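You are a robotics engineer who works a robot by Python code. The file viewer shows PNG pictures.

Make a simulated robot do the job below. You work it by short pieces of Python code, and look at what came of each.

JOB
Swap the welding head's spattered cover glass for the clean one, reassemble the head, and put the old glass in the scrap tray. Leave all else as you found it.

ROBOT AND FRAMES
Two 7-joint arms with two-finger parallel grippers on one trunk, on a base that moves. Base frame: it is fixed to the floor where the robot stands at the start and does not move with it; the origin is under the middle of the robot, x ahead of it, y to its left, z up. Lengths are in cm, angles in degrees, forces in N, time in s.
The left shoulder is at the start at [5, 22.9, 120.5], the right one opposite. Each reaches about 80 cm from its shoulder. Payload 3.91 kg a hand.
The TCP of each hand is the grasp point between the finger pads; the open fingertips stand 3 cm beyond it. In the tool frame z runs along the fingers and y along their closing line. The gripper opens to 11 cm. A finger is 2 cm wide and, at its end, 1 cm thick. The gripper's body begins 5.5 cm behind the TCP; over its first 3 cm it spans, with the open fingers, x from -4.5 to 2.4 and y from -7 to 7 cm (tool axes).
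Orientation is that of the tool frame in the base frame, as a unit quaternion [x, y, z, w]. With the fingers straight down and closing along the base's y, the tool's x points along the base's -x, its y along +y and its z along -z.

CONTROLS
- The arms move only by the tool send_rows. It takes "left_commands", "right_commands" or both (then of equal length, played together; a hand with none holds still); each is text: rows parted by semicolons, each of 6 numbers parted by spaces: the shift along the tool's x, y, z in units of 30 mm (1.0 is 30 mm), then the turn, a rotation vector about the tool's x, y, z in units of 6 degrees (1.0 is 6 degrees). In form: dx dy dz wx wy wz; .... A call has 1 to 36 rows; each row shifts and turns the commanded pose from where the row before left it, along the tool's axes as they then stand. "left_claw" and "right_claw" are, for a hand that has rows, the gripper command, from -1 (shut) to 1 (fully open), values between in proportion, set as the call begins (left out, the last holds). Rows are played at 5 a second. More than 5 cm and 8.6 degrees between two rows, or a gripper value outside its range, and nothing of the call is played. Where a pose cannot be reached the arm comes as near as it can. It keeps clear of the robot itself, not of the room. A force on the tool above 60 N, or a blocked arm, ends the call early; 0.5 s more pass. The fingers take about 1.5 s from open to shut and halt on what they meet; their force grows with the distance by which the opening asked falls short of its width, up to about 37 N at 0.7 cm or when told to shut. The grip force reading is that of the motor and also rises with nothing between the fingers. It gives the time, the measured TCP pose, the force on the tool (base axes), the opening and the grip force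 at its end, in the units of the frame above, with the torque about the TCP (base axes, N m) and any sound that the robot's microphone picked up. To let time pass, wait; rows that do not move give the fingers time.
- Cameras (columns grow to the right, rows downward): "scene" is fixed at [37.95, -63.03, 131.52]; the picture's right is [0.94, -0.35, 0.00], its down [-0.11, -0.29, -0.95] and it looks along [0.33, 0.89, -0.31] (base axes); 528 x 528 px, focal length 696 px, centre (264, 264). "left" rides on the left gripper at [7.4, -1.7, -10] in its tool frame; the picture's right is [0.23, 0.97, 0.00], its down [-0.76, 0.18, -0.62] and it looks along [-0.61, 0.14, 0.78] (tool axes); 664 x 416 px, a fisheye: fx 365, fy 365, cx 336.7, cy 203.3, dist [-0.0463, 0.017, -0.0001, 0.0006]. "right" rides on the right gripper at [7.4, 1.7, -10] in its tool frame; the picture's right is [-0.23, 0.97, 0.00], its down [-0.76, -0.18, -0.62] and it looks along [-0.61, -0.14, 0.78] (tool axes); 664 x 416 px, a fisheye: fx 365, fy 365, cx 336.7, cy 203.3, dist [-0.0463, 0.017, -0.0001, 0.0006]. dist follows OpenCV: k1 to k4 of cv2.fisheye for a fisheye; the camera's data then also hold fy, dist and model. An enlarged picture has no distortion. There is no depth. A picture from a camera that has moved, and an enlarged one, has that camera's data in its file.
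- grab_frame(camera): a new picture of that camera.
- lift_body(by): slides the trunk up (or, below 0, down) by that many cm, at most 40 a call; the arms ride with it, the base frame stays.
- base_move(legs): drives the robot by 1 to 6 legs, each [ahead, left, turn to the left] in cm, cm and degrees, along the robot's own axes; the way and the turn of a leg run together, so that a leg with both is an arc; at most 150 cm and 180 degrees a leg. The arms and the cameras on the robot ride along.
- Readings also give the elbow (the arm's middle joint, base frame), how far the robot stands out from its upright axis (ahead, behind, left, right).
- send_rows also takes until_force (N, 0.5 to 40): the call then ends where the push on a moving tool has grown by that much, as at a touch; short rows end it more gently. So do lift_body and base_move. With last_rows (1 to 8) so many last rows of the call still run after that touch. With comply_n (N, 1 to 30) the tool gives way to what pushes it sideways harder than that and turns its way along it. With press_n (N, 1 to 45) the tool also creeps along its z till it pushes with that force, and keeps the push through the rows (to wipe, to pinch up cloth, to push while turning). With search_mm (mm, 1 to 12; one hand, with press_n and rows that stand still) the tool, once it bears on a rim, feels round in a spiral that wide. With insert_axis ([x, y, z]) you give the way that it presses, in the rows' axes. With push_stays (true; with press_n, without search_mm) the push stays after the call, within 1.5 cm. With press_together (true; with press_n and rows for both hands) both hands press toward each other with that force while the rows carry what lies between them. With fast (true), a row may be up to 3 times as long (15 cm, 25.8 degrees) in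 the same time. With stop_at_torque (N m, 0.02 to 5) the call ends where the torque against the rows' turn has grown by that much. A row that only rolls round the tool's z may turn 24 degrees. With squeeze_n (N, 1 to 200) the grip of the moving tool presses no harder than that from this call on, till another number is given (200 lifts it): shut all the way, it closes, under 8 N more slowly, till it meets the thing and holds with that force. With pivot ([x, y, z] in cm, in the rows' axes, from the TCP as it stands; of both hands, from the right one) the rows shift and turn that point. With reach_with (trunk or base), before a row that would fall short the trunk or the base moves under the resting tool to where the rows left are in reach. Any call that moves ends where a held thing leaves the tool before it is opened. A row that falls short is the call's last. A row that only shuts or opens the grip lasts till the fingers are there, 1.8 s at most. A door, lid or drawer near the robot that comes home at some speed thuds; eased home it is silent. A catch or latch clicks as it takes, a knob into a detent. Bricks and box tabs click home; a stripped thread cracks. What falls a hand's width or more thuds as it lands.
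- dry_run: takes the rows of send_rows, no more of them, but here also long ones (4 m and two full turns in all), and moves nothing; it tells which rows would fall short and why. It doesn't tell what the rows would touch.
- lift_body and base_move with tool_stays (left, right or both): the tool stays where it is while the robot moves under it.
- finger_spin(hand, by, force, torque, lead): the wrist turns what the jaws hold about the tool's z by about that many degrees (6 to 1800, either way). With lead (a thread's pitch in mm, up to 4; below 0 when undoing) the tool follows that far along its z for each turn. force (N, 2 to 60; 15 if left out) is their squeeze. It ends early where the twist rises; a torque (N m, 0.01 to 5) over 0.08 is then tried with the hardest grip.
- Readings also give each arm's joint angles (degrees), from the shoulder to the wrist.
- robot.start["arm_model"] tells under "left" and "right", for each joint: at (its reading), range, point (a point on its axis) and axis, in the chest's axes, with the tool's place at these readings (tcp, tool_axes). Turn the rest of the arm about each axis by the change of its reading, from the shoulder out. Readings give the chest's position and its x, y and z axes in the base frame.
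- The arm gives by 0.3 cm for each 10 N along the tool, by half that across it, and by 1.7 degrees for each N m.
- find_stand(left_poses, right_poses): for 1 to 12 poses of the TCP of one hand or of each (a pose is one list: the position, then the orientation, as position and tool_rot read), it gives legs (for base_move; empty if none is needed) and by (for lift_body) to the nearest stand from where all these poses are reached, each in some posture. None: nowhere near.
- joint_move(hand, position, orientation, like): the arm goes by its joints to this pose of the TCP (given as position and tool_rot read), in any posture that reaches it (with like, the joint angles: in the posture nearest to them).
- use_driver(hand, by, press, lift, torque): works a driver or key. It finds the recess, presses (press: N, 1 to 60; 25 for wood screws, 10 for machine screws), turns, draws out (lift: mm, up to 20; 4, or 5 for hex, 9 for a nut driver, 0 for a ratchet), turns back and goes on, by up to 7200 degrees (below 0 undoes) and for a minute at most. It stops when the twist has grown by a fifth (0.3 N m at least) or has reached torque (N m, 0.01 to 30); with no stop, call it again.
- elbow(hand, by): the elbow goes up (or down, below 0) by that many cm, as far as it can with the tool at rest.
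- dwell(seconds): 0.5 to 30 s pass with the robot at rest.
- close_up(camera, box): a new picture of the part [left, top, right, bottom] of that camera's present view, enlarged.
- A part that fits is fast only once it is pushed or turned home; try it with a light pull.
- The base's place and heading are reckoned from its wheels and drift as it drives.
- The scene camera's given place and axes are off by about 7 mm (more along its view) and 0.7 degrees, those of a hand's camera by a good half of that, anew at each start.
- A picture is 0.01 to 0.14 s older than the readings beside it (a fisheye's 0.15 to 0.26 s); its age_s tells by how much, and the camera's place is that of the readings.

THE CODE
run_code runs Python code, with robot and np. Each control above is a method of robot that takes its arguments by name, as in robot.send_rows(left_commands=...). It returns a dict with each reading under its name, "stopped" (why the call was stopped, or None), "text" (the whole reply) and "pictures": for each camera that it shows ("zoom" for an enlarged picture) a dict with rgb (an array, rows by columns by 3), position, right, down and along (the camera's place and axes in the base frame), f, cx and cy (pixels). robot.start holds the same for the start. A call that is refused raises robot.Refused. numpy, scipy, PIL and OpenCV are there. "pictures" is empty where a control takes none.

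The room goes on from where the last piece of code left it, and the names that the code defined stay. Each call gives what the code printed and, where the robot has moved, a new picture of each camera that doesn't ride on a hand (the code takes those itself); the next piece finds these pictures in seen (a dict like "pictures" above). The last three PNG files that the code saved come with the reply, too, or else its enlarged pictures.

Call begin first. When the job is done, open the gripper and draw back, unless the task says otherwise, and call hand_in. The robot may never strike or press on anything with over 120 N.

Request:
begin()

```text
The code runs in /workdir/runs/start0.
time: 0.0
left_position: [40.83, 22.63, 116.94]
left_tool_rot: [0.0, 1.0, 0.0, 0.002]
left_contact_force: [-0.4, -0.1, -0.2]
left_wrist_torque: [0.03, -0.02, 0.01]
left_opening: 10.97
left_grasp_force: 0.0
left_joint angles: [98.0, 51.0, -70.6, 108.3, -76.4, 112.4, -119.2]
left_elbow: [25.62, 45.75, 124.01]
right_position: [39.46, -13.78, 117.68]
right_tool_rot: [0.0, 1.0, 0.0, -0.001]
right_contact_force: [-0.5, 0.1, 0.3]
right_wrist_torque: [0.01, -0.01, -0.03]
right_opening: 11.0
right_grasp_force: 0.0
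right_joint angles: [94.6, 35.7, -64.6, 108.2, -76.6, 115.2, -103.6]
right_elbow: [31.01, -39.45, 123.35]
trunk travel left (down, up): [-42.5, 7.8]
robot x, y, heading: [0.03, -0.04, -0.1]
stands out: [45.4, 29.5, 52.7, 46.3]
chest position: [-0.06, -0.05, 120.46]
chest axes: [[1.0, 0.0, 0.0], [0.0, 1.0, 0.0], [0.0, 0.0, 1.0]]
at 0 s; pictures: scene
```

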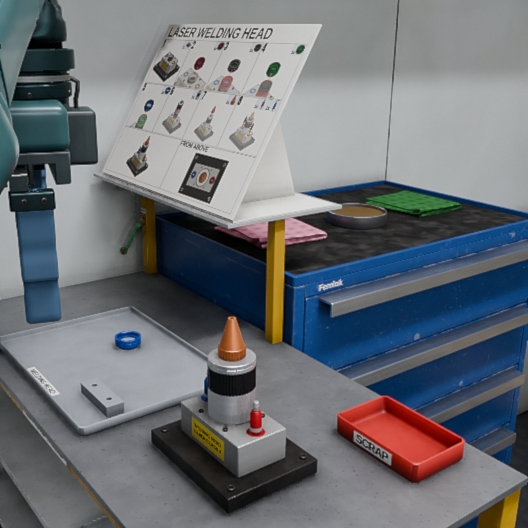

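```python
from PIL import Image
import json
def save(p,name):
    Image.fromarray(p['rgb']).save(name)
print({k:v for k,v in robot.start.items() if k not in('pictures',)})
r=robot.close_up(camera='scene',box=[90,10,340,240]); save(r['pictures']['zoom'],'a.png')
for c in ['left','right']:
    r=robot.grab_frame(camera=c); p=r['pictures'][c]; save(p,c+'.png'); print({k:v for k,v in p.items() if k!='rgb'})
```

```text
{'stopped': None, 'text': 'time: 0.0\nleft_position: [40.83, 22.63, 116.94]\nleft_tool_rot: [0.0, 1.0, 0.0, 0.002]\nleft_contact_force: [-0.4, -0.1, -0.2]\nleft_wrist_torque: [0.03, -0.02, 0.01]\nleft_opening: 10.97\nleft_grasp_force: 0.0\nleft_joint angles: [98.0, 51.0, -70.6, 108.3, -76.4, 112.4, -119.2]\nleft_elbow: [25.62, 45.75, 124.01]\nright_position: [39.46, -13.78, 117.68]\nright_tool_rot: [0.0, 1.0, 0.0, -0.001]\nright_contact_force: [-0.5, 0.1, 0.3]\nright_wrist_torque: [0.01, -0.01, -0.03]\nright_opening: 11.0\nright_grasp_force: 0.0\nright_joint angles: [94.6, 35.7, -64.6, 108.2, -76.6, 115.2, -103.6]\nright_elbow: [31.01, -39.45, 123.35]\ntrunk travel left (down, up): [-42.5, 7.8]\nrobot x, y, heading: [0.03, -0.04, -0.1]\nstands out: [45.4, 29.5, 52.7, 46.3]\nchest position: [-0.06, -0.05, 120.46]\nchest axes: [[1.0, 0.0, 0.0], [0.0, 1.0, 0.0], [0.0, 0.0, 1.0]]', 'time': 0.0, 'left_position': [40.83, 22.63, 116.94], 'left_tool_rot': [0.0, 1.0, 0.0, 0.002], 'left_contact_force': [-0.4, -0.1, -0.2], 'left_wrist_torque': [0.03, -0.02, 0.01], 'left_opening': 10.97, 'left_grasp_force': 0.0, 'left_joint angles': [98.0, 51.0, -70.6, 108.3, -76.4, 112.4, -119.2], 'left_elbow': [25.62, 45.75, 124.01], 'right_position': [39.46, -13.78, 117.68], 'right_tool_rot': [0.0, 1.0, 0.0, -0.001], 'right_contact_force': [-0.5, 0.1, 0.3], 'right_wrist_torque': [0.01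, -0.01, -0.03], 'right_opening': 11.0, 'right_grasp_force': 0.0, 'right_joint angles': [94.6, 35.7, -64.6, 108.2, -76.6, 115.2, -103.6], 'right_elbow': [31.01, -39.45, 123.35], 'trunk travel left (down, up)': [-42.5, 7.8], 'robot x, y, heading': [0.03, -0.04, -0.1], 'stands out': [45.4, 29.5, 52.7, 46.3], 'chest position': [-0.06, -0.05, 120.46], 'chest axes': [[1.0, 0.0, 0.0], [0.0, 1.0, 0.0], [0.0, 0.0, 1.0]], 'arm_model': {'left': {'at': [97.98, 51.0, -70.64, 108.28, -76.43, 112.37, -119.16], 'range': [[-66.0, 170.0], [-23.0, 147.0], [-147.0, 147.0], [2.0, 144.0], [-164.0, 164.0], [-115.0, 115.0], [-172.0, 172.0]], 'point': [[5.0, 16.46, 0.0], [5.0, 22.9, 0.0], [10.8, 30.13, 0.81], [25.68, 45.81, 3.57], [31.61, 39.16, 7.66], [40.8, 22.68, 15.43], [40.8, 22.68, 9.93]], 'axis': [[0.0, -1.0, 0.0], [-0.1388, 0.0, 0.9903], [-0.6232, -0.7772, -0.0873], [0.3861, -0.2086, -0.8985], [-0.4503, 0.8075, -0.381], [0.8732, 0.4873, 0.0009], [-0.001, -0.0001, 1.0]], 'slides': [False, False, False, False, False, False, False], 'tcp': [40.82, 22.69, -3.57], 'tool_axes': [[-1.0, -0.0002, -0.001], [-0.0002, 1.0, 0.0001], [0.001, 0.0001, -1.0]]}, 'right': {'at': [94.6, 35.67, -64.63, 108.24, -76.65, 115.16, -103.59], 'range': [[-66.0, 170.0], [-23.0, 147.0], [-147.0, 147.0], [2.0, 144.0], [-164.0, 164.0], [-115.0, 115.0], [-172.0, 172.0]], 'point': [[5.0, -16.46, 0.0], [5.0, -22.9, 0.0], [12.53, -28.32, 0.61], [31.08, -39.51, 2.96], [34.97, -31.71, 7.46], [39.31, -13.77, 16.13], [39.31, -13.77, 10.63]], 'axis': [[0.0, -1.0, 0.0], [0.0802, 0.0, -0.9968], [0.8098, -0.5831, 0.0651], [-0.3214, -0.348, 0.8807], [0.2128, 0.8797, 0.4253], [-0.972, 0.2349, 0.0003], [-0.0003, 0.0002, -1.0]], 'slides': [False, False, False, False, False, False, False], 'tcp': [39.31, -13.76, -2.87], 'tool_axes': [[-1.0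, 0.0, 0.0003], [0.0, 1.0, 0.0002], [-0.0003, 0.0002, -1.0]]}}}
{'position': array([ 33.53,  21.  , 126.84]), 'right': array([-2.278e-01,  9.737e-01, -9.000e-04]), 'down': array([0.7613, 0.1787, 0.6234]), 'along': array([ 0.6071,  0.1413, -0.7819]), 'f': 365.0, 'cx': 336.7, 'cy': 203.3, 'fy': 365.0, 'dist': array([-0.0463,  0.017 , -0.0001,  0.0006]), 'model': 'fisheye', 'age_s': 0.184}
{'position': array([ 32.03, -11.88, 127.64]), 'right': array([2.288e-01, 9.734e-01, 5.000e-04]), 'down': array([ 0.7609, -0.1791,  0.6237]), 'along': array([ 0.6073, -0.1424, -0.7817]), 'f': 365.0, 'cx': 336.7, 'cy': 203.3, 'fy': 365.0, 'dist': array([-0.0463,  0.017 , -0.0001,  0.0006]), 'model': 'fisheye', 'age_s': 0.186}
at 0 s; pictures: a.png, left.png, right.png
```

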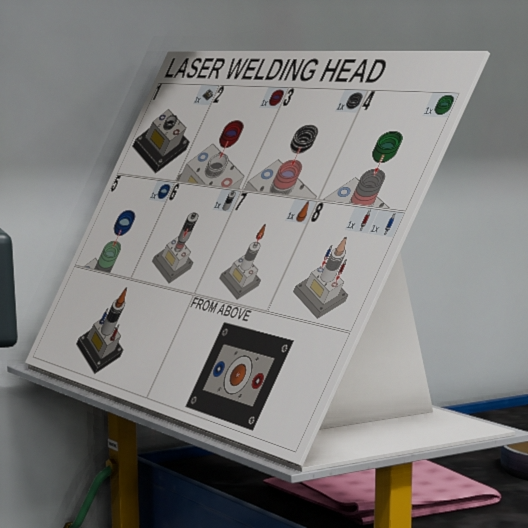

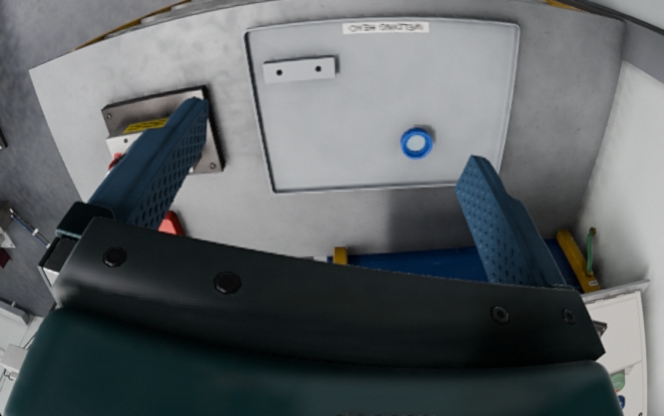

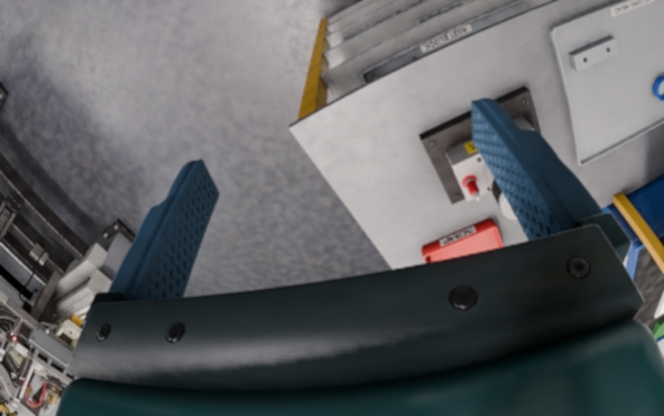

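```python
def zoom(cam,box,name=None):
    r=robot.close_up(camera=cam,box=box); p=r['pictures']['zoom']
    if name: save(p,name)
    return p
zoom('scene',[145,35,235,125],'a.png')
zoom('scene',[215,35,310,130],'b.png')
zoom('scene',[115,80,205,170],'c.png')
```

```text
at 0 s; pictures: a.png, b.png, c.png
```

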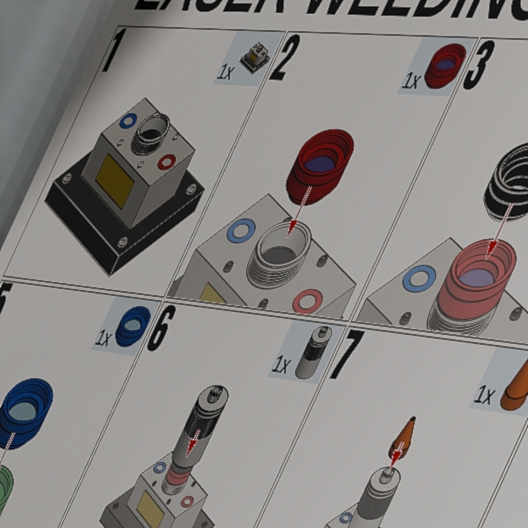

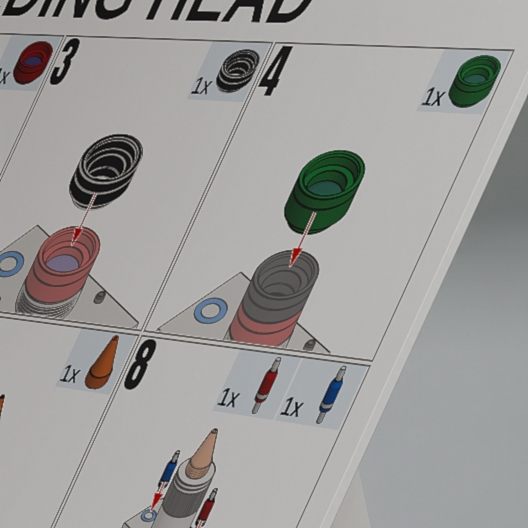

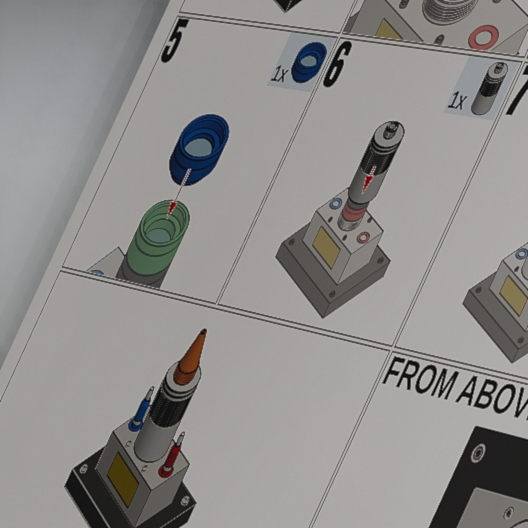

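```python
zoom('scene',[185,85,285,185],'a.png')
zoom('scene',[140,310,340,510],'b.png')
zoom('scene',[10,290,210,490],'c.png')
```

```text
at 0 s; pictures: a.png, b.png, c.png
```

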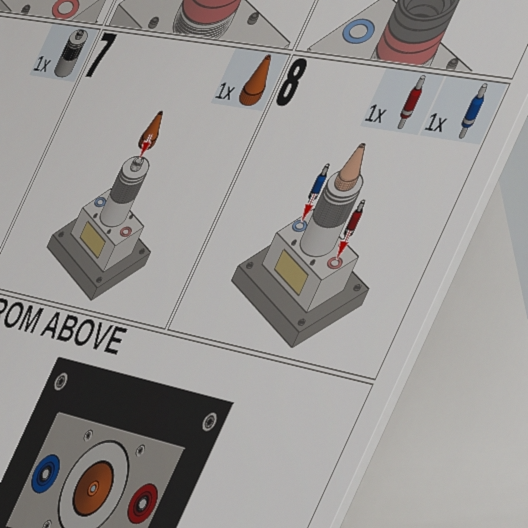

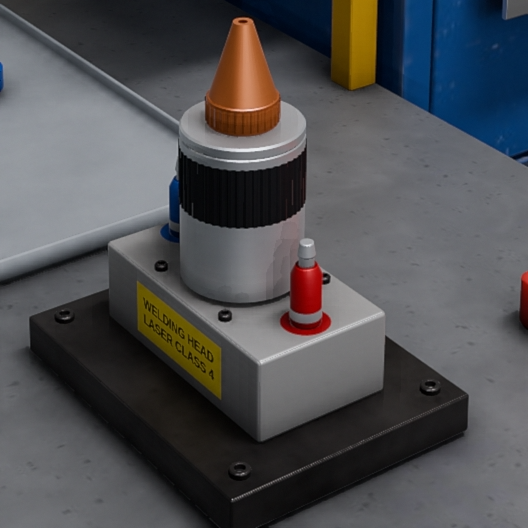

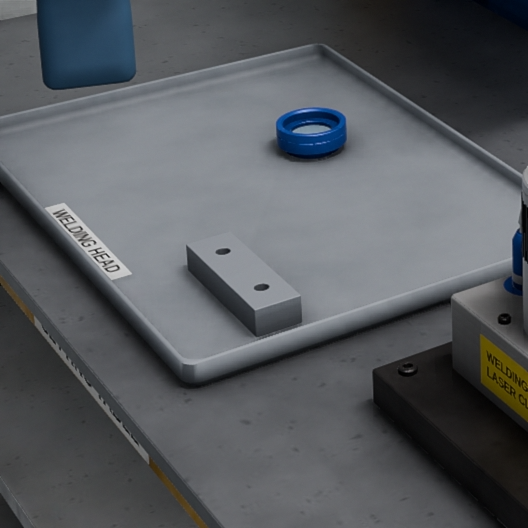

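```python
import cv2
from scipy.spatial.transform import Rotation as Rot
np.set_printoptions(precision=2,suppress=True,linewidth=150)
def ray(p,u,v):
    if p.get('model')=='fisheye':
        K=np.array([[p['f'],0,p['cx']],[0,p['fy'],p['cy']],[0,0,1.]])
        xy=cv2.fisheye.undistortPoints(np.array([[[u,v]]],float),K,np.array(p['dist'],float))[0,0]
    else:
        xy=[(u-p['cx'])/p['f'],(v-p['cy'])/p.get('fy',p['f'])]
    d=xy[0]*np.array(p['right'])+xy[1]*np.array(p['down'])+np.array(p['along'])
    return np.array(p['position'],float),d/np.linalg.norm(d)
def proj(p,X):
    X=np.atleast_2d(np.array(X,float))-np.array(p['position'])
    c=np.stack([X@np.array(p['right']),X@np.array(p['down']),X@np.array(p['along'])],1)
    if p.get('model')=='fisheye':
        r=np.hypot(c[:,0],c[:,1]); th=np.arctan2(r,c[:,2]); k=p['dist']
        td=th*(1+k[0]*th**2+k[1]*th**4+k[2]*th**6+k[3]*th**8)
        return np.stack([p['cx']+p['f']*td*c[:,0]/np.maximum(r,1e-9),p['cy']+p['fy']*td*c[:,1]/np.maximum(r,1e-9)],1)
    return np.stack([p['cx']+p['f']*c[:,0]/c[:,2],p['cy']+p.get('fy',p['f'])*c[:,1]/c[:,2]],1)
def tri(obs):
    A=np.zeros((3,3));b=np.zeros(3);rs=[]
    for p,u,v in obs:
        o,d=ray(p,u,v);M=np.eye(3)-np.outer(d,d);A+=M;b+=M@o;rs.append((o,M))
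    X=np.linalg.solve(A,b)
    return X,np.array([np.linalg.norm(M@(X-o)) for o,M in rs])
def onz(p,u,v,z):
    o,d=ray(p,u,v);return o+d*(z-o[2])/d[2]
def grab(c,name=None):
    p=robot.grab_frame(camera=c)['pictures'][c]
    if name: save(p,name)
    return p
S0=grab('scene');L0=grab('left');R0=grab('right')
print({k:v for k,v in S0.items() if k!='rgb'})
print('glass',tri([(S0,128,336),(L0,417,143)]))
print('hole1',tri([(S0,94.5,385),(L0,318,69)]))
print('hole2',tri([(S0,109,399),(L0,279,72)]))
print('redplug',tri([(S0,256,401),(R0,468,181)]))
print('plate screw',tri([(S0,230.6,488),(L0,108,116),(R0,433,143)]))
print('plate screw2',tri([(S0,164.5,429.7),(R0,524,99)]))
z=zoom('left',[230,10,530,210],'a.png'); print({k:v for k,v in z.items() if k!='rgb'},z['rgb'].shape)
z=zoom('right',[400,70,560,230],'b.png')
z=zoom('right',[290,0,560,130],'c.png')
```

```text
{'position': array([ 37.95, -63.03, 131.52]), 'right': array([ 0.94, -0.35,  0.  ]), 'down': array([-0.11, -0.29, -0.95]), 'along': array([ 0.33,  0.89, -0.31]), 'f': 695.9, 'cx': 264.0, 'cy': 264.0, 'age_s': 0.065}
glass (array([52.1 , 35.35, 88.5 ]), array([0.16, 0.16]))
hole1 (array([45.6 , 21.71, 88.29]), array([0.11, 0.11]))
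hole2 (array([46.86, 17.56, 88.14]), array([0.11, 0.11]))
redplug (array([58.85, -2.15, 94.99]), array([0.94, 0.94]))
plate screw (array([55.89, -5.09, 88.13]), array([0.25, 0.14, 0.14]))
plate screw2 (array([51.73,  7.87, 88.14]), array([0.02, 0.02]))
{'position': array([ 33.53,  21.  , 126.84]), 'right': array([-0.23,  0.97, -0.  ]), 'down': array([0.76, 0.18, 0.62]), 'along': array([ 0.61,  0.14, -0.78]), 'f': 651.0, 'cx': 221.7, 'cy': 546.2, 'age_s': 0.184} (664, 664, 3)
at 0 s; pictures: a.png, b.png, c.png
```

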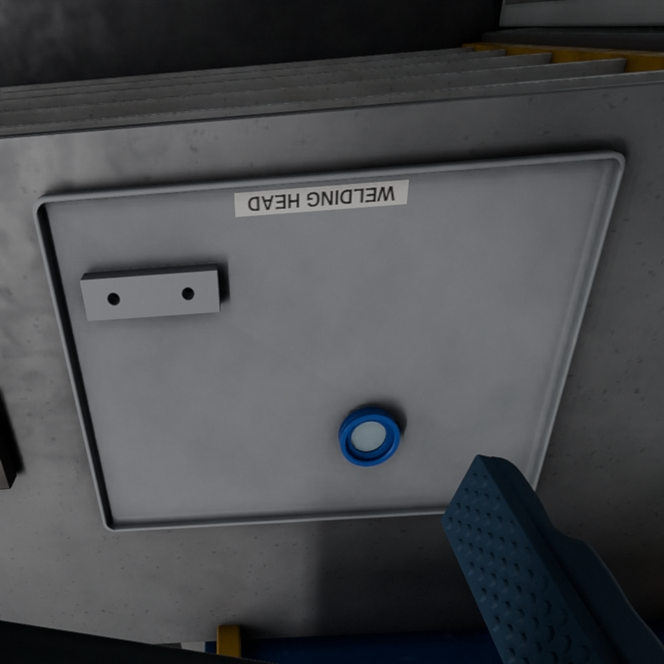

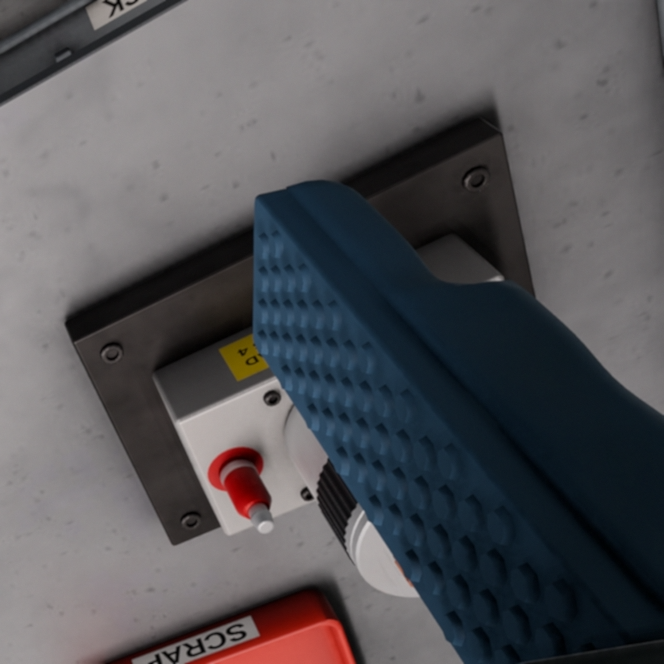

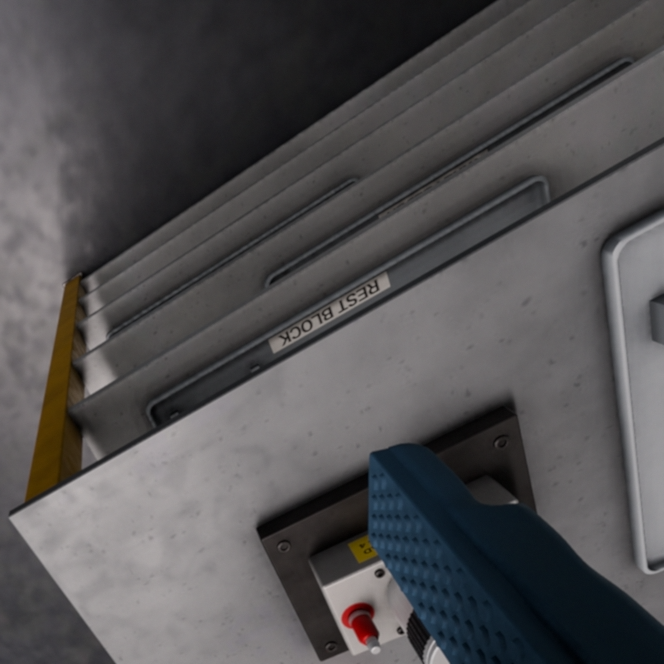

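```python
zt=86.3
a=np.radians(17.8); U=np.array([np.cos(a),np.sin(a),0]);V=np.array([-np.sin(a),np.cos(a),0])
def uv(X): return np.array([X@U,X@V,X[2]])
for n,p,u,v in [('cornerR',R0,290,126),('edgeR',R0,550,1),('cornerL',L0,29,69),('edgeL',L0,250,3),('backcorner S',S0,527,477),('scrap',S0,400,445),('scrapc',S0,417,482),('scrapc',S0,463,458),('scrapc',S0,338,432),('post',S0,274,344),('post2',S0,150,273)]:
    X=onz(p,u,v,zt);print(n,X,uv(X))
print(tri([(S0,527,477),(S0,527,477.1)]) if 0 else '')
# board shelf front corner above post
for n,u,v in [('shelf front right',231,227),('shelf back right',342,206),('shelf front left',94,175),('board top right',323,25)]:
    o,d=ray(S0,u,v)
    for vv in [0,3,6,35,40]:
        t=(vv-o@V)/(d@V);print(n,vv,uv(o+t*d))
zoom('scene',[320,370,500,510],'a.png')
zoom('scene',[100,310,155,365],'b.png')
zoom('left',[390,115,445,170],'c.png')
```

```text
cornerR [ 50.62 -22.3   86.3 ] [ 41.38 -36.7   86.3 ]
edgeR [39.34 13.18 86.3 ] [41.49  0.53 86.3 ]
cornerL [ 50.6 -22.   86.3] [ 41.46 -36.42  86.3 ]
edgeL [39.89 12.71 86.3 ] [41.86 -0.09 86.3 ]
backcorner S [ 87.13 -12.19  86.3 ] [ 79.24 -38.24  86.3 ]
scrap [77.46 -1.96 86.3 ] [ 73.16 -25.54  86.3 ]
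scrapc [75.45 -8.83 86.3 ] [ 69.14 -31.48  86.3 ]
scrapc [82.78 -6.75 86.3 ] [ 76.76 -31.73  86.3 ]
scrapc [71.91  3.11 86.3 ] [ 69.42 -19.02  86.3 ]
post [73.81 29.61 86.3 ] [79.33  5.63 86.3 ]
post2 [62.6  70.59 86.3 ] [81.18 48.08 86.3 ]

shelf front right 0 [ 67.49   0.   108.25]
shelf front right 3 [ 69.61   3.   107.28]
shelf front right 6 [ 71.73   6.   106.3 ]
shelf front right 35 [92.23 35.   96.88]
shelf front right 40 [95.76 40.   95.25]
shelf back right 0 [ 87.5    0.   108.16]
shelf back right 3 [ 90.46   3.   107.18]
shelf back right 6 [ 93.42   6.   106.2 ]
shelf back right 35 [122.02  35.    96.75]
shelf back right 40 [126.95  40.    95.12]
shelf front left 0 [ 49.07  -0.   117.21]
shelf front left 3 [ 50.42   3.   116.61]
shelf front left 6 [ 51.76   6.   116.01]
shelf front left 35 [ 64.8   35.   110.21]
shelf front left 40 [ 67.05  40.   109.21]
board top right 0 [ 82.82   0.   133.27]
board top right 3 [ 85.59   3.   133.35]
board top right 6 [ 88.35   6.   133.42]
board top right 35 [115.06  35.   134.13]
board top right 40 [119.66  40.   134.25]
at 0 s; pictures: a.png, b.png, c.png
```

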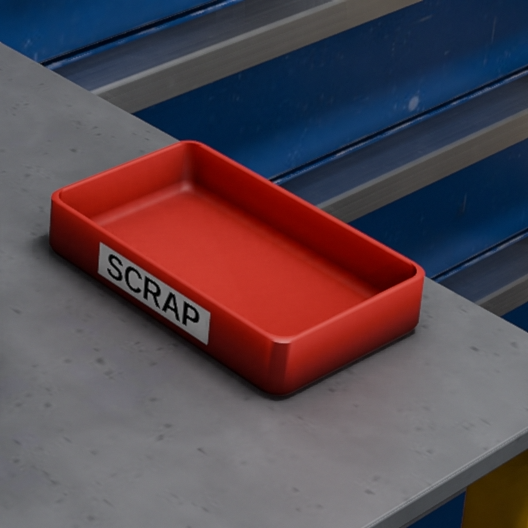

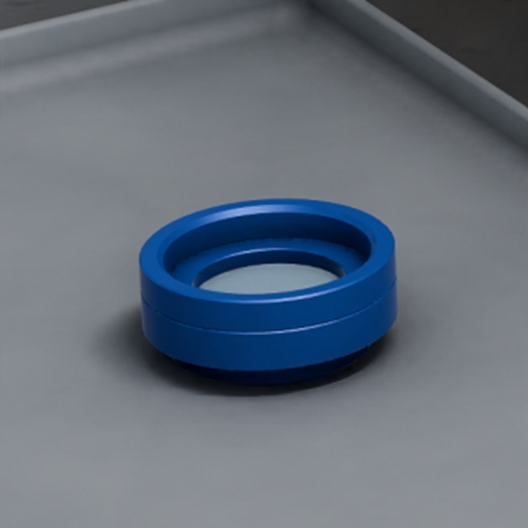

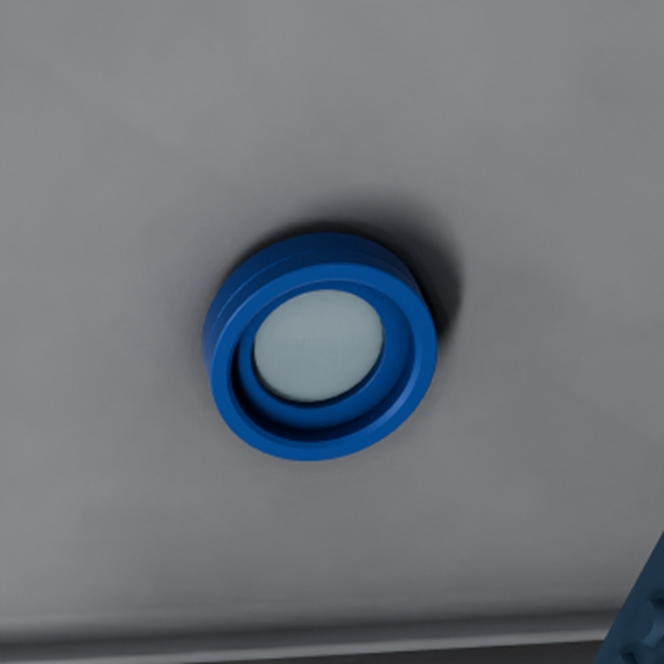

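```python
for u,v in [(625,20),(622,60),(580,228)]:
    print(uv(onz(L0,u,v,zt)))
ST={}
def upd(r):
    for k,v in r.items():
        if k not in('pictures','text'): ST[k]=v
    return r
upd(robot.start)
def show(r,hands=('left','right')):
    print('t',r.get('time'),'stopped:',r.get('stopped'))
    for h in hands:
        if h+'_position' in r:
            print(' ',h,r[h+'_position'],'q',r[h+'_tool_rot'],'F',r[h+'_contact_force'],'T',r[h+'_wrist_torque'],'open',r[h+'_opening'],'gf',r[h+'_grasp_force'],'J',r[h+'_joint angles'])
r=upd(robot.base_move(legs=[[3.06,-9.52,0],[0,0,17.8]]));print(r['text'])
save(grab('left'),'a.png');save(grab('right'),'b.png')
```

```text
[42.13 48.44 86.3 ]
[48.09 49.15 86.3 ]
[79.94 51.27 86.3 ]
time: 2.6
left_position: [34.38, 25.17, 116.92]
left_tool_rot: [-0.163, 0.987, 0.0, 0.001]
left_contact_force: [0.2, 0.1, 0.5]
left_wrist_torque: [0.03, 0.02, -0.01]
left_opening: 10.97
left_grasp_force: 0.1
left_joint angles: [98.0, 51.0, -70.6, 108.3, -76.4, 112.4, -119.2]
left_elbow: [12.94, 42.45, 123.87]
right_position: [44.69, -9.85, 117.72]
right_tool_rot: [-0.164, 0.987, 0.0, 0.0]
right_contact_force: [0.0, -0.3, 0.3]
right_wrist_torque: [-0.01, 0.01, 0.01]
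right_opening: 11.0
right_grasp_force: 0.1
right_joint angles: [94.6, 35.7, -64.6, 108.2, -76.6, 115.2, -103.6]
right_elbow: [45.12, -36.87, 123.43]
trunk travel left (down, up): [-42.5, 7.8]
robot x, y, heading: [2.8, -9.23, 18.7]
stands out: [45.4, 29.5, 52.7, 46.3]
chest position: [3.04, -9.36, 120.6]
chest axes: [[0.947, 0.3213, 0.0], [-0.3213, 0.947, 0.0003], [0.0001, -0.0002, 1.0]]
at 3 s; pictures: scene, a.png, b.png
```

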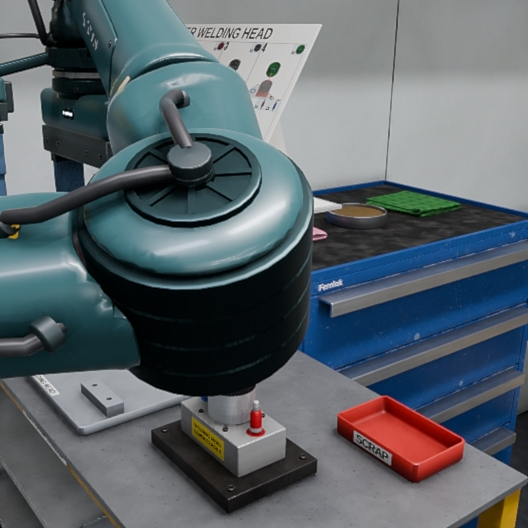

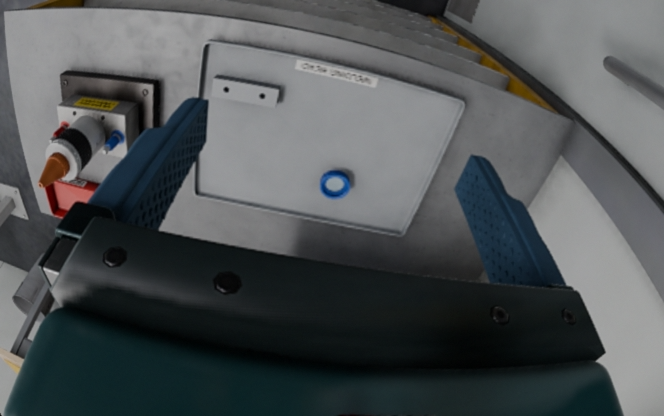

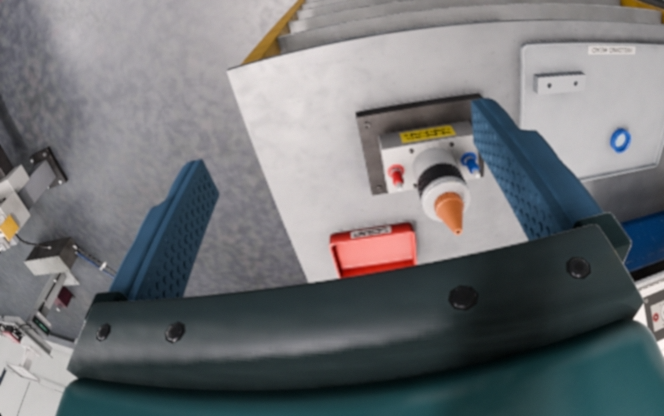

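```python
def pose(h):
    return np.array(ST[h+'_position'],float),Rot.from_quat(ST[h+'_tool_rot'])
RD=Rot.from_quat([0,1,0,0])
def down(yaw,pitch=0,roll=0):
    # yaw about base z (0: closing along base y); pitch>0 tilts fingers forward
    return Rot.from_euler('z',yaw,degrees=True)*Rot.from_euler('y',-pitch,degrees=True)*Rot.from_euler('x',roll,degrees=True)*RD
def mkrows(p0,R0_,p1,R1,step=2.5,astep=7,n=None):
    p1=np.array(p1,float)
    w=(R0_.inv()*R1).as_rotvec()
    if n is None: n=int(max(1,np.ceil(np.linalg.norm(p1-p0)/step),np.ceil(np.degrees(np.linalg.norm(w))/astep)))
    rows=[];R=R0_
    for i in range(n):
        d=R.inv().apply((p1-p0)/n)/3
        rows.append(list(d)+list(np.degrees(w/n)/6))
        R=R*Rot.from_rotvec(w/n)
    return rows
def txt(rows): return '; '.join(' '.join('%.5f'%x for x in r) for r in rows)
def send(h,rows,claw=None,**kw):
    a={h+'_commands':txt(rows)}
    if claw is not None:a[h+'_claw']=claw
    return upd(robot.send_rows(**a,**kw))
def goto(h,p=None,R=None,step=2.5,astep=7,claw=None,quiet=False,hold=0,**kw):
    p0,R0_=pose(h)
    if p is None:p=p0
    if R is None:R=R0_
    rows=mkrows(p0,R0_,p,R,step,astep)+[[0]*6]*hold
    for i in range(0,len(rows),36):
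        r=send(h,rows[i:i+36],claw,**kw)
        if r['stopped']: break
    p2,R2=pose(h)
    if not quiet:
        show(r,[h]);print('   err',p2-np.array(p),np.degrees((R2*R.inv()).as_rotvec()))
    return r
def dry(h,p,R):
    p0,R0_=pose(h)
    return robot.dry_run(**{h+'_commands':txt(mkrows(p0,R0_,p,R,5,8.5)[:36])})['text']
HD=18.7
print(dry('left',[30,20,115],down(HD-80)))
print(dry('left',[30,20,115],down(HD+80)))
```

```text
left hand would fall short: row 9, 10 (row 9: joint 6, 7 at its end (1 is at the shoulder); short by 0.4 cm and 5.0 degrees; another posture of the arm reaches the last pose; with reach_with the robot looks for a place from which the rows are in reach)
every row is in reach
at 3 s; pictures: scene
```

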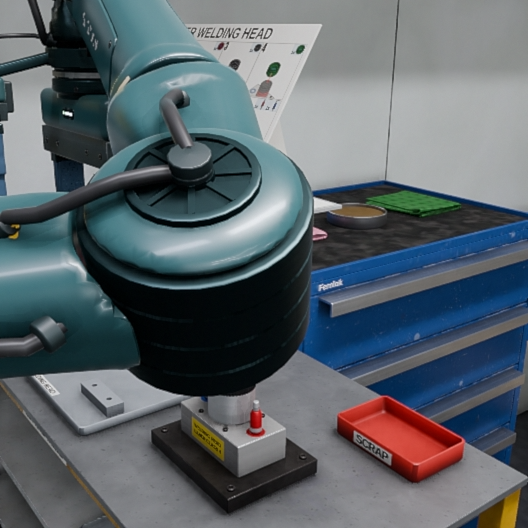

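```python
r=goto('left',[36,10,112],down(HD+120))
print(r['text'])
L=grab('left','a.png')
```

```text
t 6.6 stopped: None
  left [36.11, 10.07, 112.11] q [0.937, -0.35, -0.001, -0.002] F [0.4, -0.8, -0.9] T [-0.01, 0.01, -0.02] open 10.97 gf 0.1 J [112.7, 30.8, -94.8, 112.2, -69.4, 89.5, 20.7]
   err [0.11 0.07 0.11] [0.25 0.03 0.34]
time: 6.6
left_position: [36.11, 10.07, 112.11]
left_tool_rot: [0.937, -0.35, -0.001, -0.002]
left_contact_force: [0.4, -0.8, -0.9]
left_wrist_torque: [-0.01, 0.01, -0.02]
left_opening: 10.97
left_grasp_force: 0.1
left_joint angles: [112.7, 30.8, -94.8, 112.2, -69.4, 89.5, 20.7]
left_elbow: [20.2, 35.83, 130.92]
right_position: [44.68, -9.81, 117.71]
right_tool_rot: [-0.163, 0.987, 0.001, 0.0]
right_contact_force: [-0.5, -0.3, -0.8]
right_wrist_torque: [-0.01, -0.01, -0.02]
right_opening: 11.0
right_grasp_force: 0.1
right_joint angles: [94.8, 35.6, -64.5, 108.0, -76.5, 115.3, -103.6]
right_elbow: [45.19, -36.81, 123.73]
left joints allow a turn about the tool's z of: [190.0, -190.0]
trunk travel left (down, up): [-42.5, 7.8]
robot x, y, heading: [2.8, -9.22, 18.8]
stands out: [45.1, 29.5, 42.9, 46.3]
chest position: [3.08, -9.3, 120.31]
chest axes: [[0.9468, 0.3218, 0.0], [-0.3218, 0.9468, 0.0], [0.0, 0.0, 1.0]]
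at 7 s; pictures: scene, a.png
```

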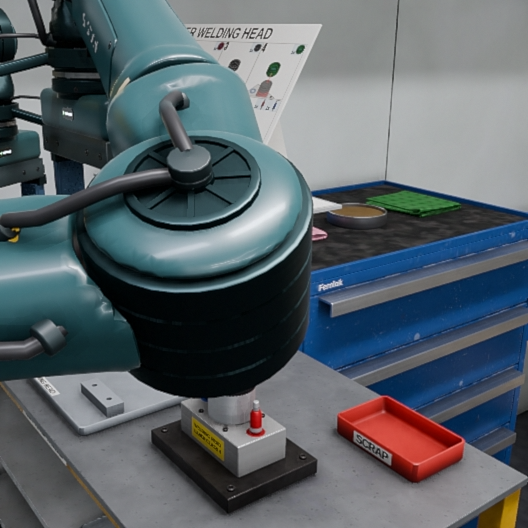

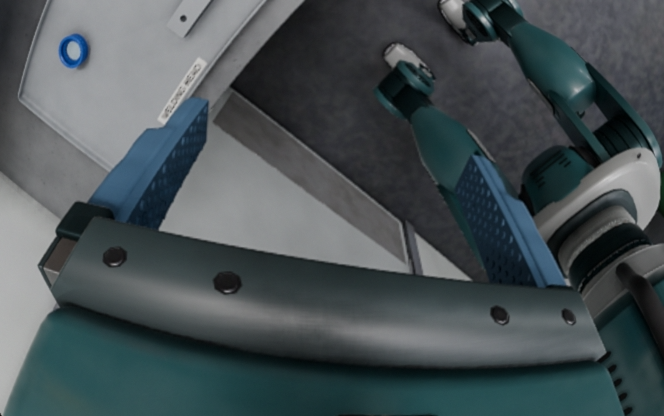

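```python
print(uv(onz(L,386,45,3)),uv(onz(L,440,2,3)))
for z in [45,55,65]: print(z,uv(onz(L,440,170,z)),uv(onz(L,530,80,z)))
print(uv(onz(L,305,1,zt)),uv(onz(L,230,86,zt)))
r=goto('left',[36,14,112],down(HD+160))
L=grab('left','a.png')
```

```text
[11.46  2.55  3.  ] [ 10.84 -21.28   3.  ]
45 [-11.71  10.72  45.  ] [ -6.83 -22.58  45.  ]
55 [-4.65  8.44 55.  ] [ -0.41 -20.53  55.  ]
65 [ 2.41  6.17 65.  ] [  6.02 -18.49  65.  ]
[42.14 -1.69 86.3 ] [41.97 10.36 86.3 ]
t 8.3 stopped: None
  left [35.86, 13.97, 112.0] q [1.0, -0.014, 0.0, 0.003] F [0.4, -0.2, 0.4] T [-0.01, 0.02, -0.02] open 10.97 gf 0.1 J [115.6, 36.9, -99.9, 113.1, -68.7, 87.2, 53.7]
   err [-0.14 -0.03  0.  ] [-0.34  0.   -0.3 ]
at 8 s; pictures: scene, a.png
```

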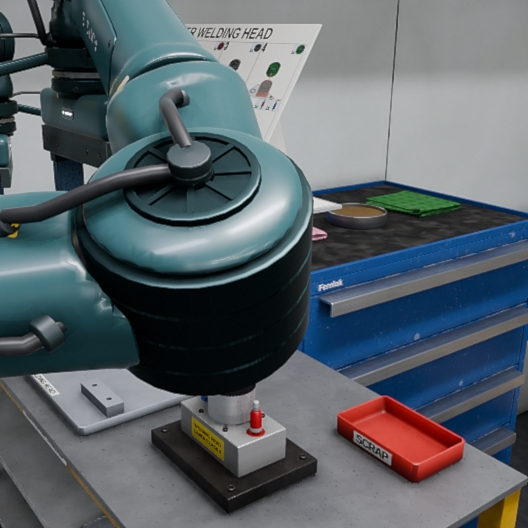

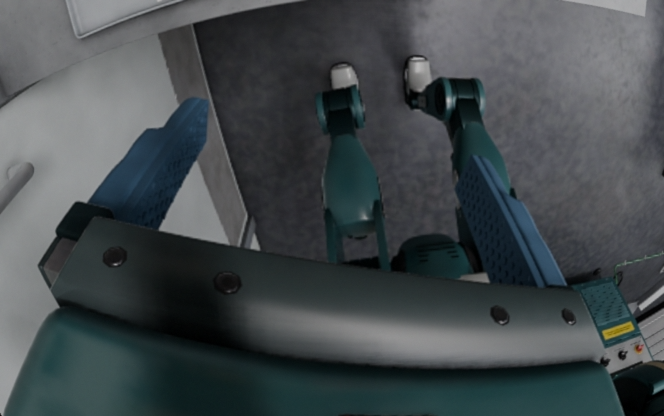

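```python
def W(u,v,z): return u*U+v*V+np.array([0,0,z])
r=goto('left',W(36,12,113),down(HD))
r=upd(robot.base_move(legs=[[13,-0.5,0]]));print(r['text'])
L1=grab('left','a.png');R1=grab('right','b.png')
```

```text
t 13.4 stopped: None
  left [30.56, 22.31, 112.89] q [-0.159, 0.987, 0.0, -0.001] F [-0.7, -0.9, 0.1] T [0.01, 0.0, -0.01] open 10.97 gf 0.0 J [106.6, 56.1, -86.0, 121.3, -72.3, 100.2, -113.2]
   err [-0.05 -0.12 -0.11] [-0.02  0.11 -0.4 ]
time: 14.9
left_position: [42.9, 25.97, 112.9]
left_tool_rot: [-0.162, 0.987, 0.0, -0.002]
left_contact_force: [0.5, 0.0, -0.1]
left_wrist_torque: [-0.05, 0.01, 0.0]
left_opening: 10.97
left_grasp_force: 0.0
left_joint angles: [106.6, 56.0, -86.0, 121.2, -72.3, 100.3, -113.1]
left_elbow: [22.24, 46.91, 126.0]
right_position: [57.1, -6.04, 117.57]
right_tool_rot: [-0.164, 0.987, 0.001, 0.0]
right_contact_force: [0.6, -0.5, -0.3]
right_wrist_torque: [0.03, 0.01, 0.02]
right_opening: 11.0
right_grasp_force: 0.0
right_joint angles: [94.7, 35.6, -64.6, 108.2, -76.6, 115.2, -103.6]
right_elbow: [57.69, -32.94, 123.42]
trunk travel left (down, up): [-42.4, 7.9]
robot x, y, heading: [15.47, -5.76, 18.9]
stands out: [43.9, 29.5, 53.5, 46.3]
chest position: [15.51, -5.64, 120.45]
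chest axes: [[0.9462, 0.3235, -0.0007], [-0.3235, 0.9462, 0.0], [0.0007, 0.0002, 1.0]]
at 15 s; pictures: scene, a.png, b.png
```

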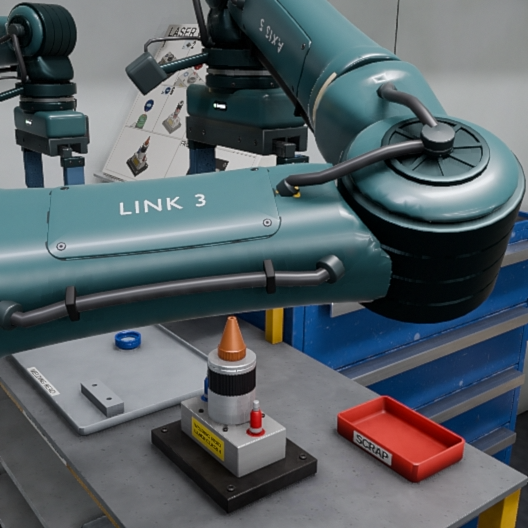

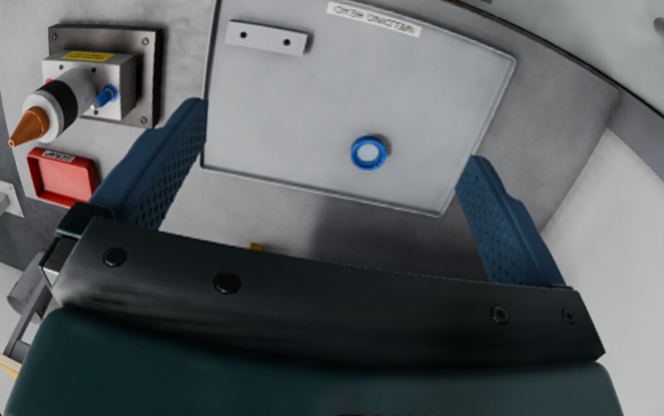

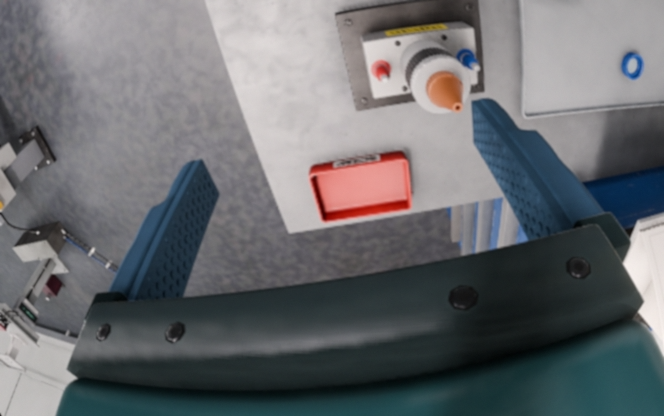

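```python
S1=grab('scene')
tip,e=tri([(S1,232,317),(R1,458,107),(L1,11,143)]);print(tip,e,uv(tip))
print(tri([(R1,458,107),(L1,11,143)]))
def zoomat(cam,p,X,half,name=None):
    u,v=proj(p,X)[0]
    H,Wd=p['rgb'].shape[:2]
    u=min(max(u,half),Wd-half);v=min(max(v,half),H-half)
    return zoom(cam,[int(round(u-half)),int(round(v-half)),int(round(u+half)),int(round(v+half))],name)
r=goto('right',np.array([tip[0],tip[1],113])-8*U,down(HD))
R2=grab('right','a.png')
ZR2=zoomat('right',R2,[tip[0],tip[1],93],110,'b.png')
```

```text
[ 58.9    3.37 103.18] [0.17 0.17 0.08] [ 57.11 -14.8  103.18]
(array([ 58.93,   3.37, 103.3 ]), array([0.09, 0.09]))
t 16.4 stopped: None
  right [51.36, 0.96, 112.96] q [-0.164, 0.987, 0.0, 0.001] F [-0.5, -1.0, 0.2] T [0.03, -0.02, -0.02] open 11.0 gf 0.0 J [103.6, 26.2, -82.5, 111.5, -73.5, 97.9, -92.8]
   err [ 0.07  0.04 -0.04] [ 0.02 -0.11  0.17]
at 16 s; pictures: scene, a.png, b.png
```

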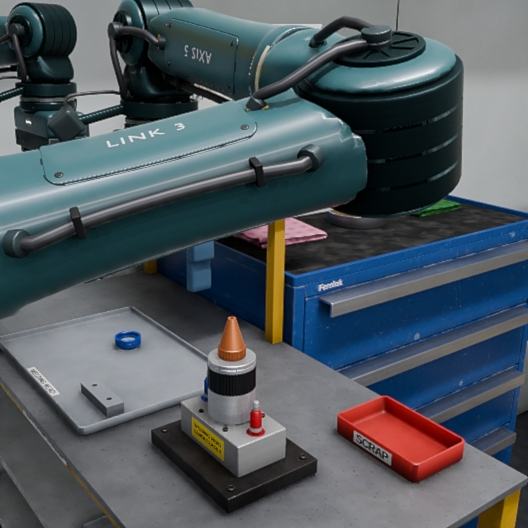

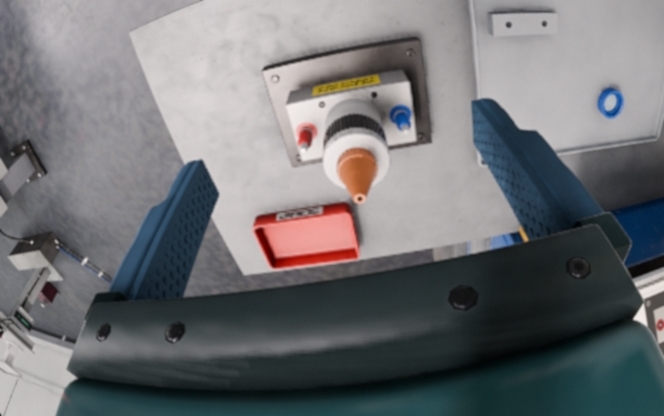

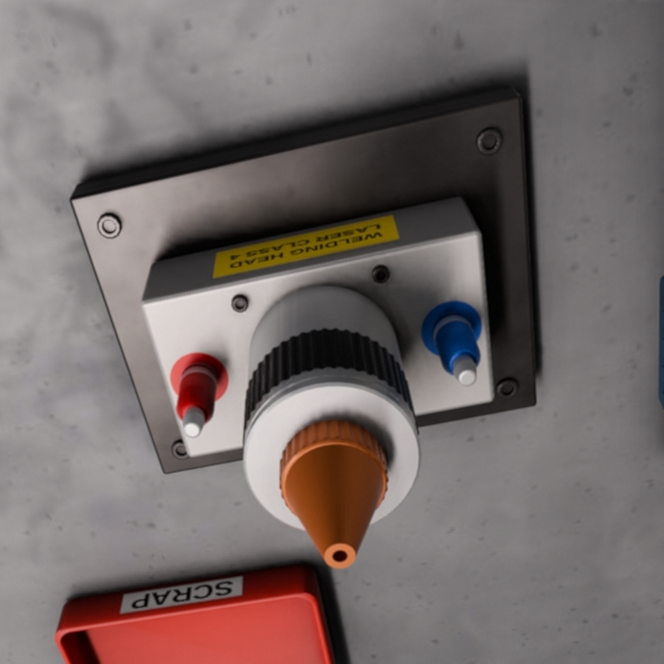

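```python
r=upd(robot.base_move(legs=[[0,-6,0]]));print(r['text'])
r=goto('left',W(45,14,113),down(HD))
print(ST['left_elbow'],uv(np.array(ST['left_elbow'])))
AX=np.array([58.92,3.37,0])
VR=[]
def view(h,yaw,back,z,name,center=None,half=110,cz=93,side=0):
    c=AX if center is None else center
    d=np.array([np.cos(np.radians(yaw)),np.sin(np.radians(yaw)),0]);s=np.array([-d[1],d[0],0])
    r=goto(h,np.array([c[0],c[1],z])-back*d+side*s,down(yaw))
    p=grab(h);zp=zoomat(h,p,[c[0],c[1],cz],half,name)
    zp['tcp']=pose(h);zp['full']=p
    return zp
VR.append(view('right',HD,8,113,'a.png'))
VR.append(view('right',HD+60,8,113,'b.png'))
VR.append(view('right',HD-55,6,113,'c.png'))
```

```text
time: 17.9
left_position: [44.96, 20.06, 112.85]
left_tool_rot: [-0.162, 0.987, 0.0, -0.002]
left_contact_force: [0.4, 0.0, 0.3]
left_wrist_torque: [0.03, 0.0, 0.0]
left_opening: 10.97
left_grasp_force: 0.0
left_joint angles: [106.7, 56.0, -85.9, 121.1, -72.2, 100.4, -113.1]
left_elbow: [23.71, 40.67, 125.92]
right_position: [53.46, -5.03, 112.92]
right_tool_rot: [-0.164, 0.987, 0.001, 0.0]
right_contact_force: [-0.6, 0.3, 0.0]
right_wrist_torque: [0.0, -0.02, 0.06]
right_opening: 11.0
right_grasp_force: 0.1
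right_joint angles: [103.6, 26.3, -82.5, 111.6, -73.5, 97.9, -92.8]
right_elbow: [59.97, -34.2, 127.24]
trunk travel left (down, up): [-42.4, 7.9]
robot x, y, heading: [17.58, -12.05, 18.6]
stands out: [40.9, 29.5, 53.5, 40.7]
chest position: [17.51, -11.63, 120.32]
chest axes: [[0.9461, 0.3239, -0.0001], [-0.3239, 0.9461, 0.0003], [0.0002, -0.0002, 1.0]]
t 19.1 stopped: None
  left [38.62, 27.21, 113.23] q [-0.162, 0.987, -0.001, -0.001] F [0.2, -0.7, 0.1] T [0.03, -0.02, -0.02] open 10.97 gf 0.0 J [106.5, 74.7, -82.7, 126.9, -71.9, 105.7, -125.2]
   err [0.05 0.12 0.23] [-0.13  0.09 -0.06]
[14.54, 42.57, 123.36] [ 26.86  36.09 123.36]
t 20.2 stopped: None
  right [51.08, 0.81, 113.01] q [-0.164, 0.987, 0.0, 0.0] F [-1.1, 0.1, -0.4] T [-0.01, -0.01, -0.04] open 11.0 gf 0.0 J [103.9, 14.7, -82.9, 104.0, -74.2, 96.9, -88.9]
   err [-0.26  0.    0.01] [0.   0.   0.17]
t 22.4 stopped: None
  right [57.56, -4.49, 112.84] q [-0.635, 0.772, -0.001, -0.004] F [0.2, 0.1, -0.4] T [-0.03, 0.01, -0.03] open 11.0 gf 0.0 J [98.8, 25.5, -78.9, 103.6, -78.3, 102.8, -159.8]
   err [ 0.21 -0.02 -0.16] [-0.38  0.28  0.18]
t 26.1 stopped: None
  right [54.0, 7.16, 113.31] q [0.317, 0.949, 0.001, 0.001] F [0.1, -0.1, 0.1] T [-0.01, -0.01, -0.01] open 11.0 gf 0.1 J [105.8, 4.7, -87.1, 86.3, -74.7, 95.0, -41.5]
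   err [-0.08  0.24  0.31] [ 0.07 -0.14 -0.64]
at 26 s; pictures: scene, a.png, b.png, c.png
```

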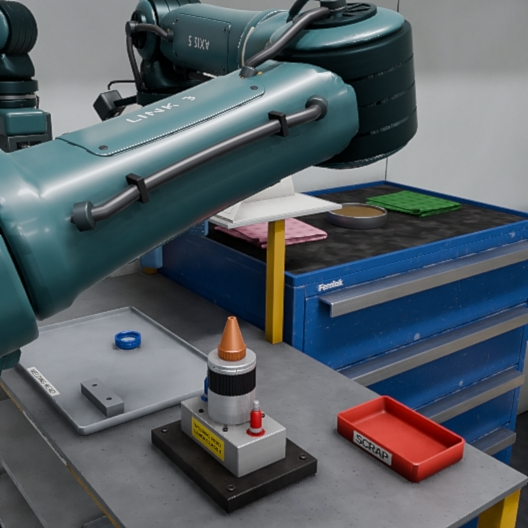

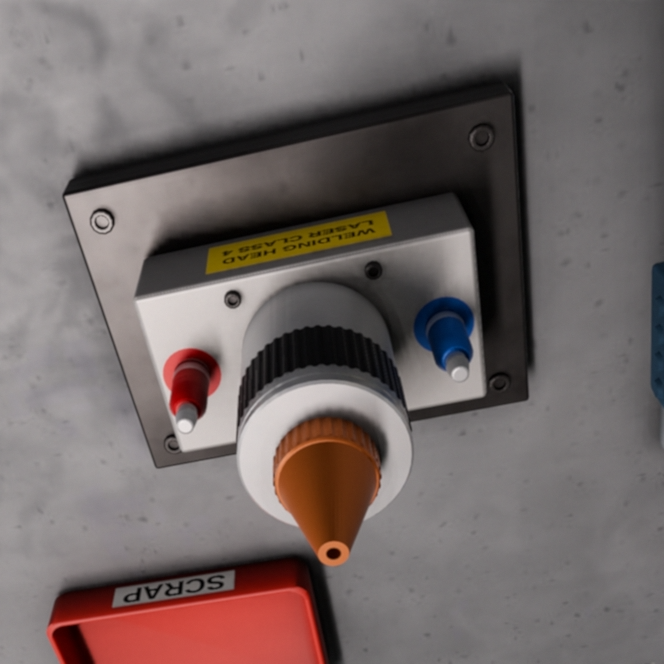

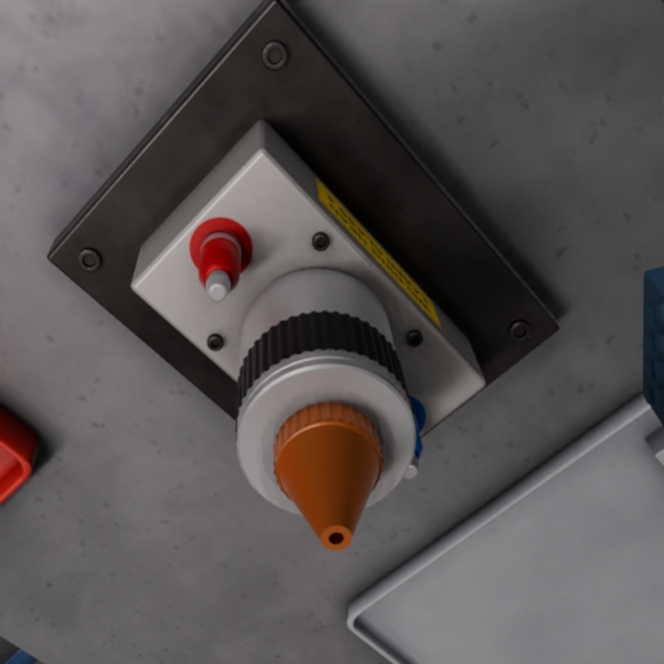

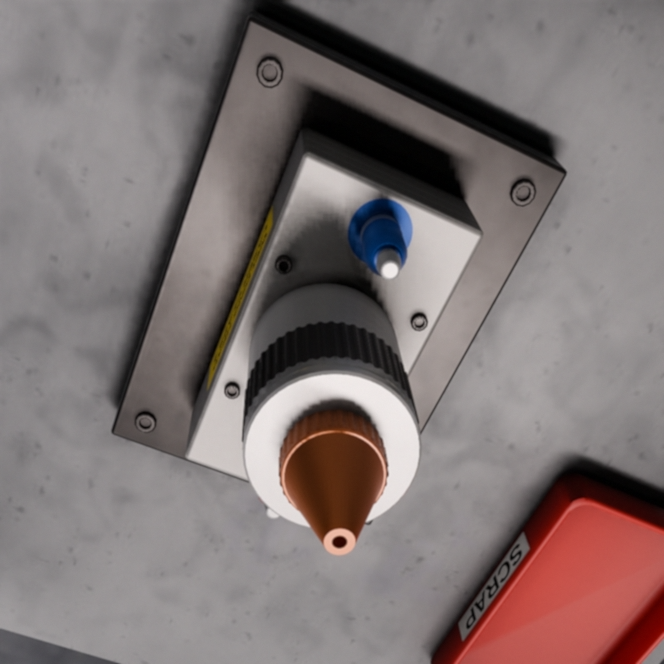

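```python
VR.append(view('right',HD-120,5,113,'a.png'))
VR.append(view('right',HD-178,6,113,'b.png'))
VR.append(view('right',HD-10,12,108,'c.png',side=-3))
```

```text
t 28.6 stopped: None
  right [59.91, 8.09, 113.0] q [0.772, 0.636, 0.001, 0.0] F [0.2, -0.5, -0.1] T [-0.04, 0.02, 0.0] open 11.0 gf 0.0 J [108.1, 3.0, -93.8, 73.5, -72.1, 92.4, 10.3]
   err [ 0.01 -0.18  0.  ] [ 0.07 -0.09  0.27]
t 30.9 stopped: None
  right [64.61, 5.59, 112.9] q [0.984, 0.18, 0.001, 0.0] F [-0.1, 0.9, -0.2] T [0.01, -0.02, 0.01] open 11.0 gf 0.1 J [110.6, 6.4, -100.3, 69.4, -68.1, 90.2, 59.3]
   err [ 0.08  0.1  -0.1 ] [ 0.02 -0.11  0.03]
t 36.2 stopped: None
  right [47.6, -1.55, 108.12] q [-0.077, 0.997, 0.002, -0.001] F [0.5, 0.1, -1.1] T [0.01, 0.0, -0.01] open 11.0 gf 0.0 J [101.0, 17.1, -86.8, 115.9, -77.6, 90.8, -70.8]
   err [ 0.09 -0.14  0.12] [0.22 0.13 0.13]
at 36 s; pictures: scene, a.png, b.png, c.png
```

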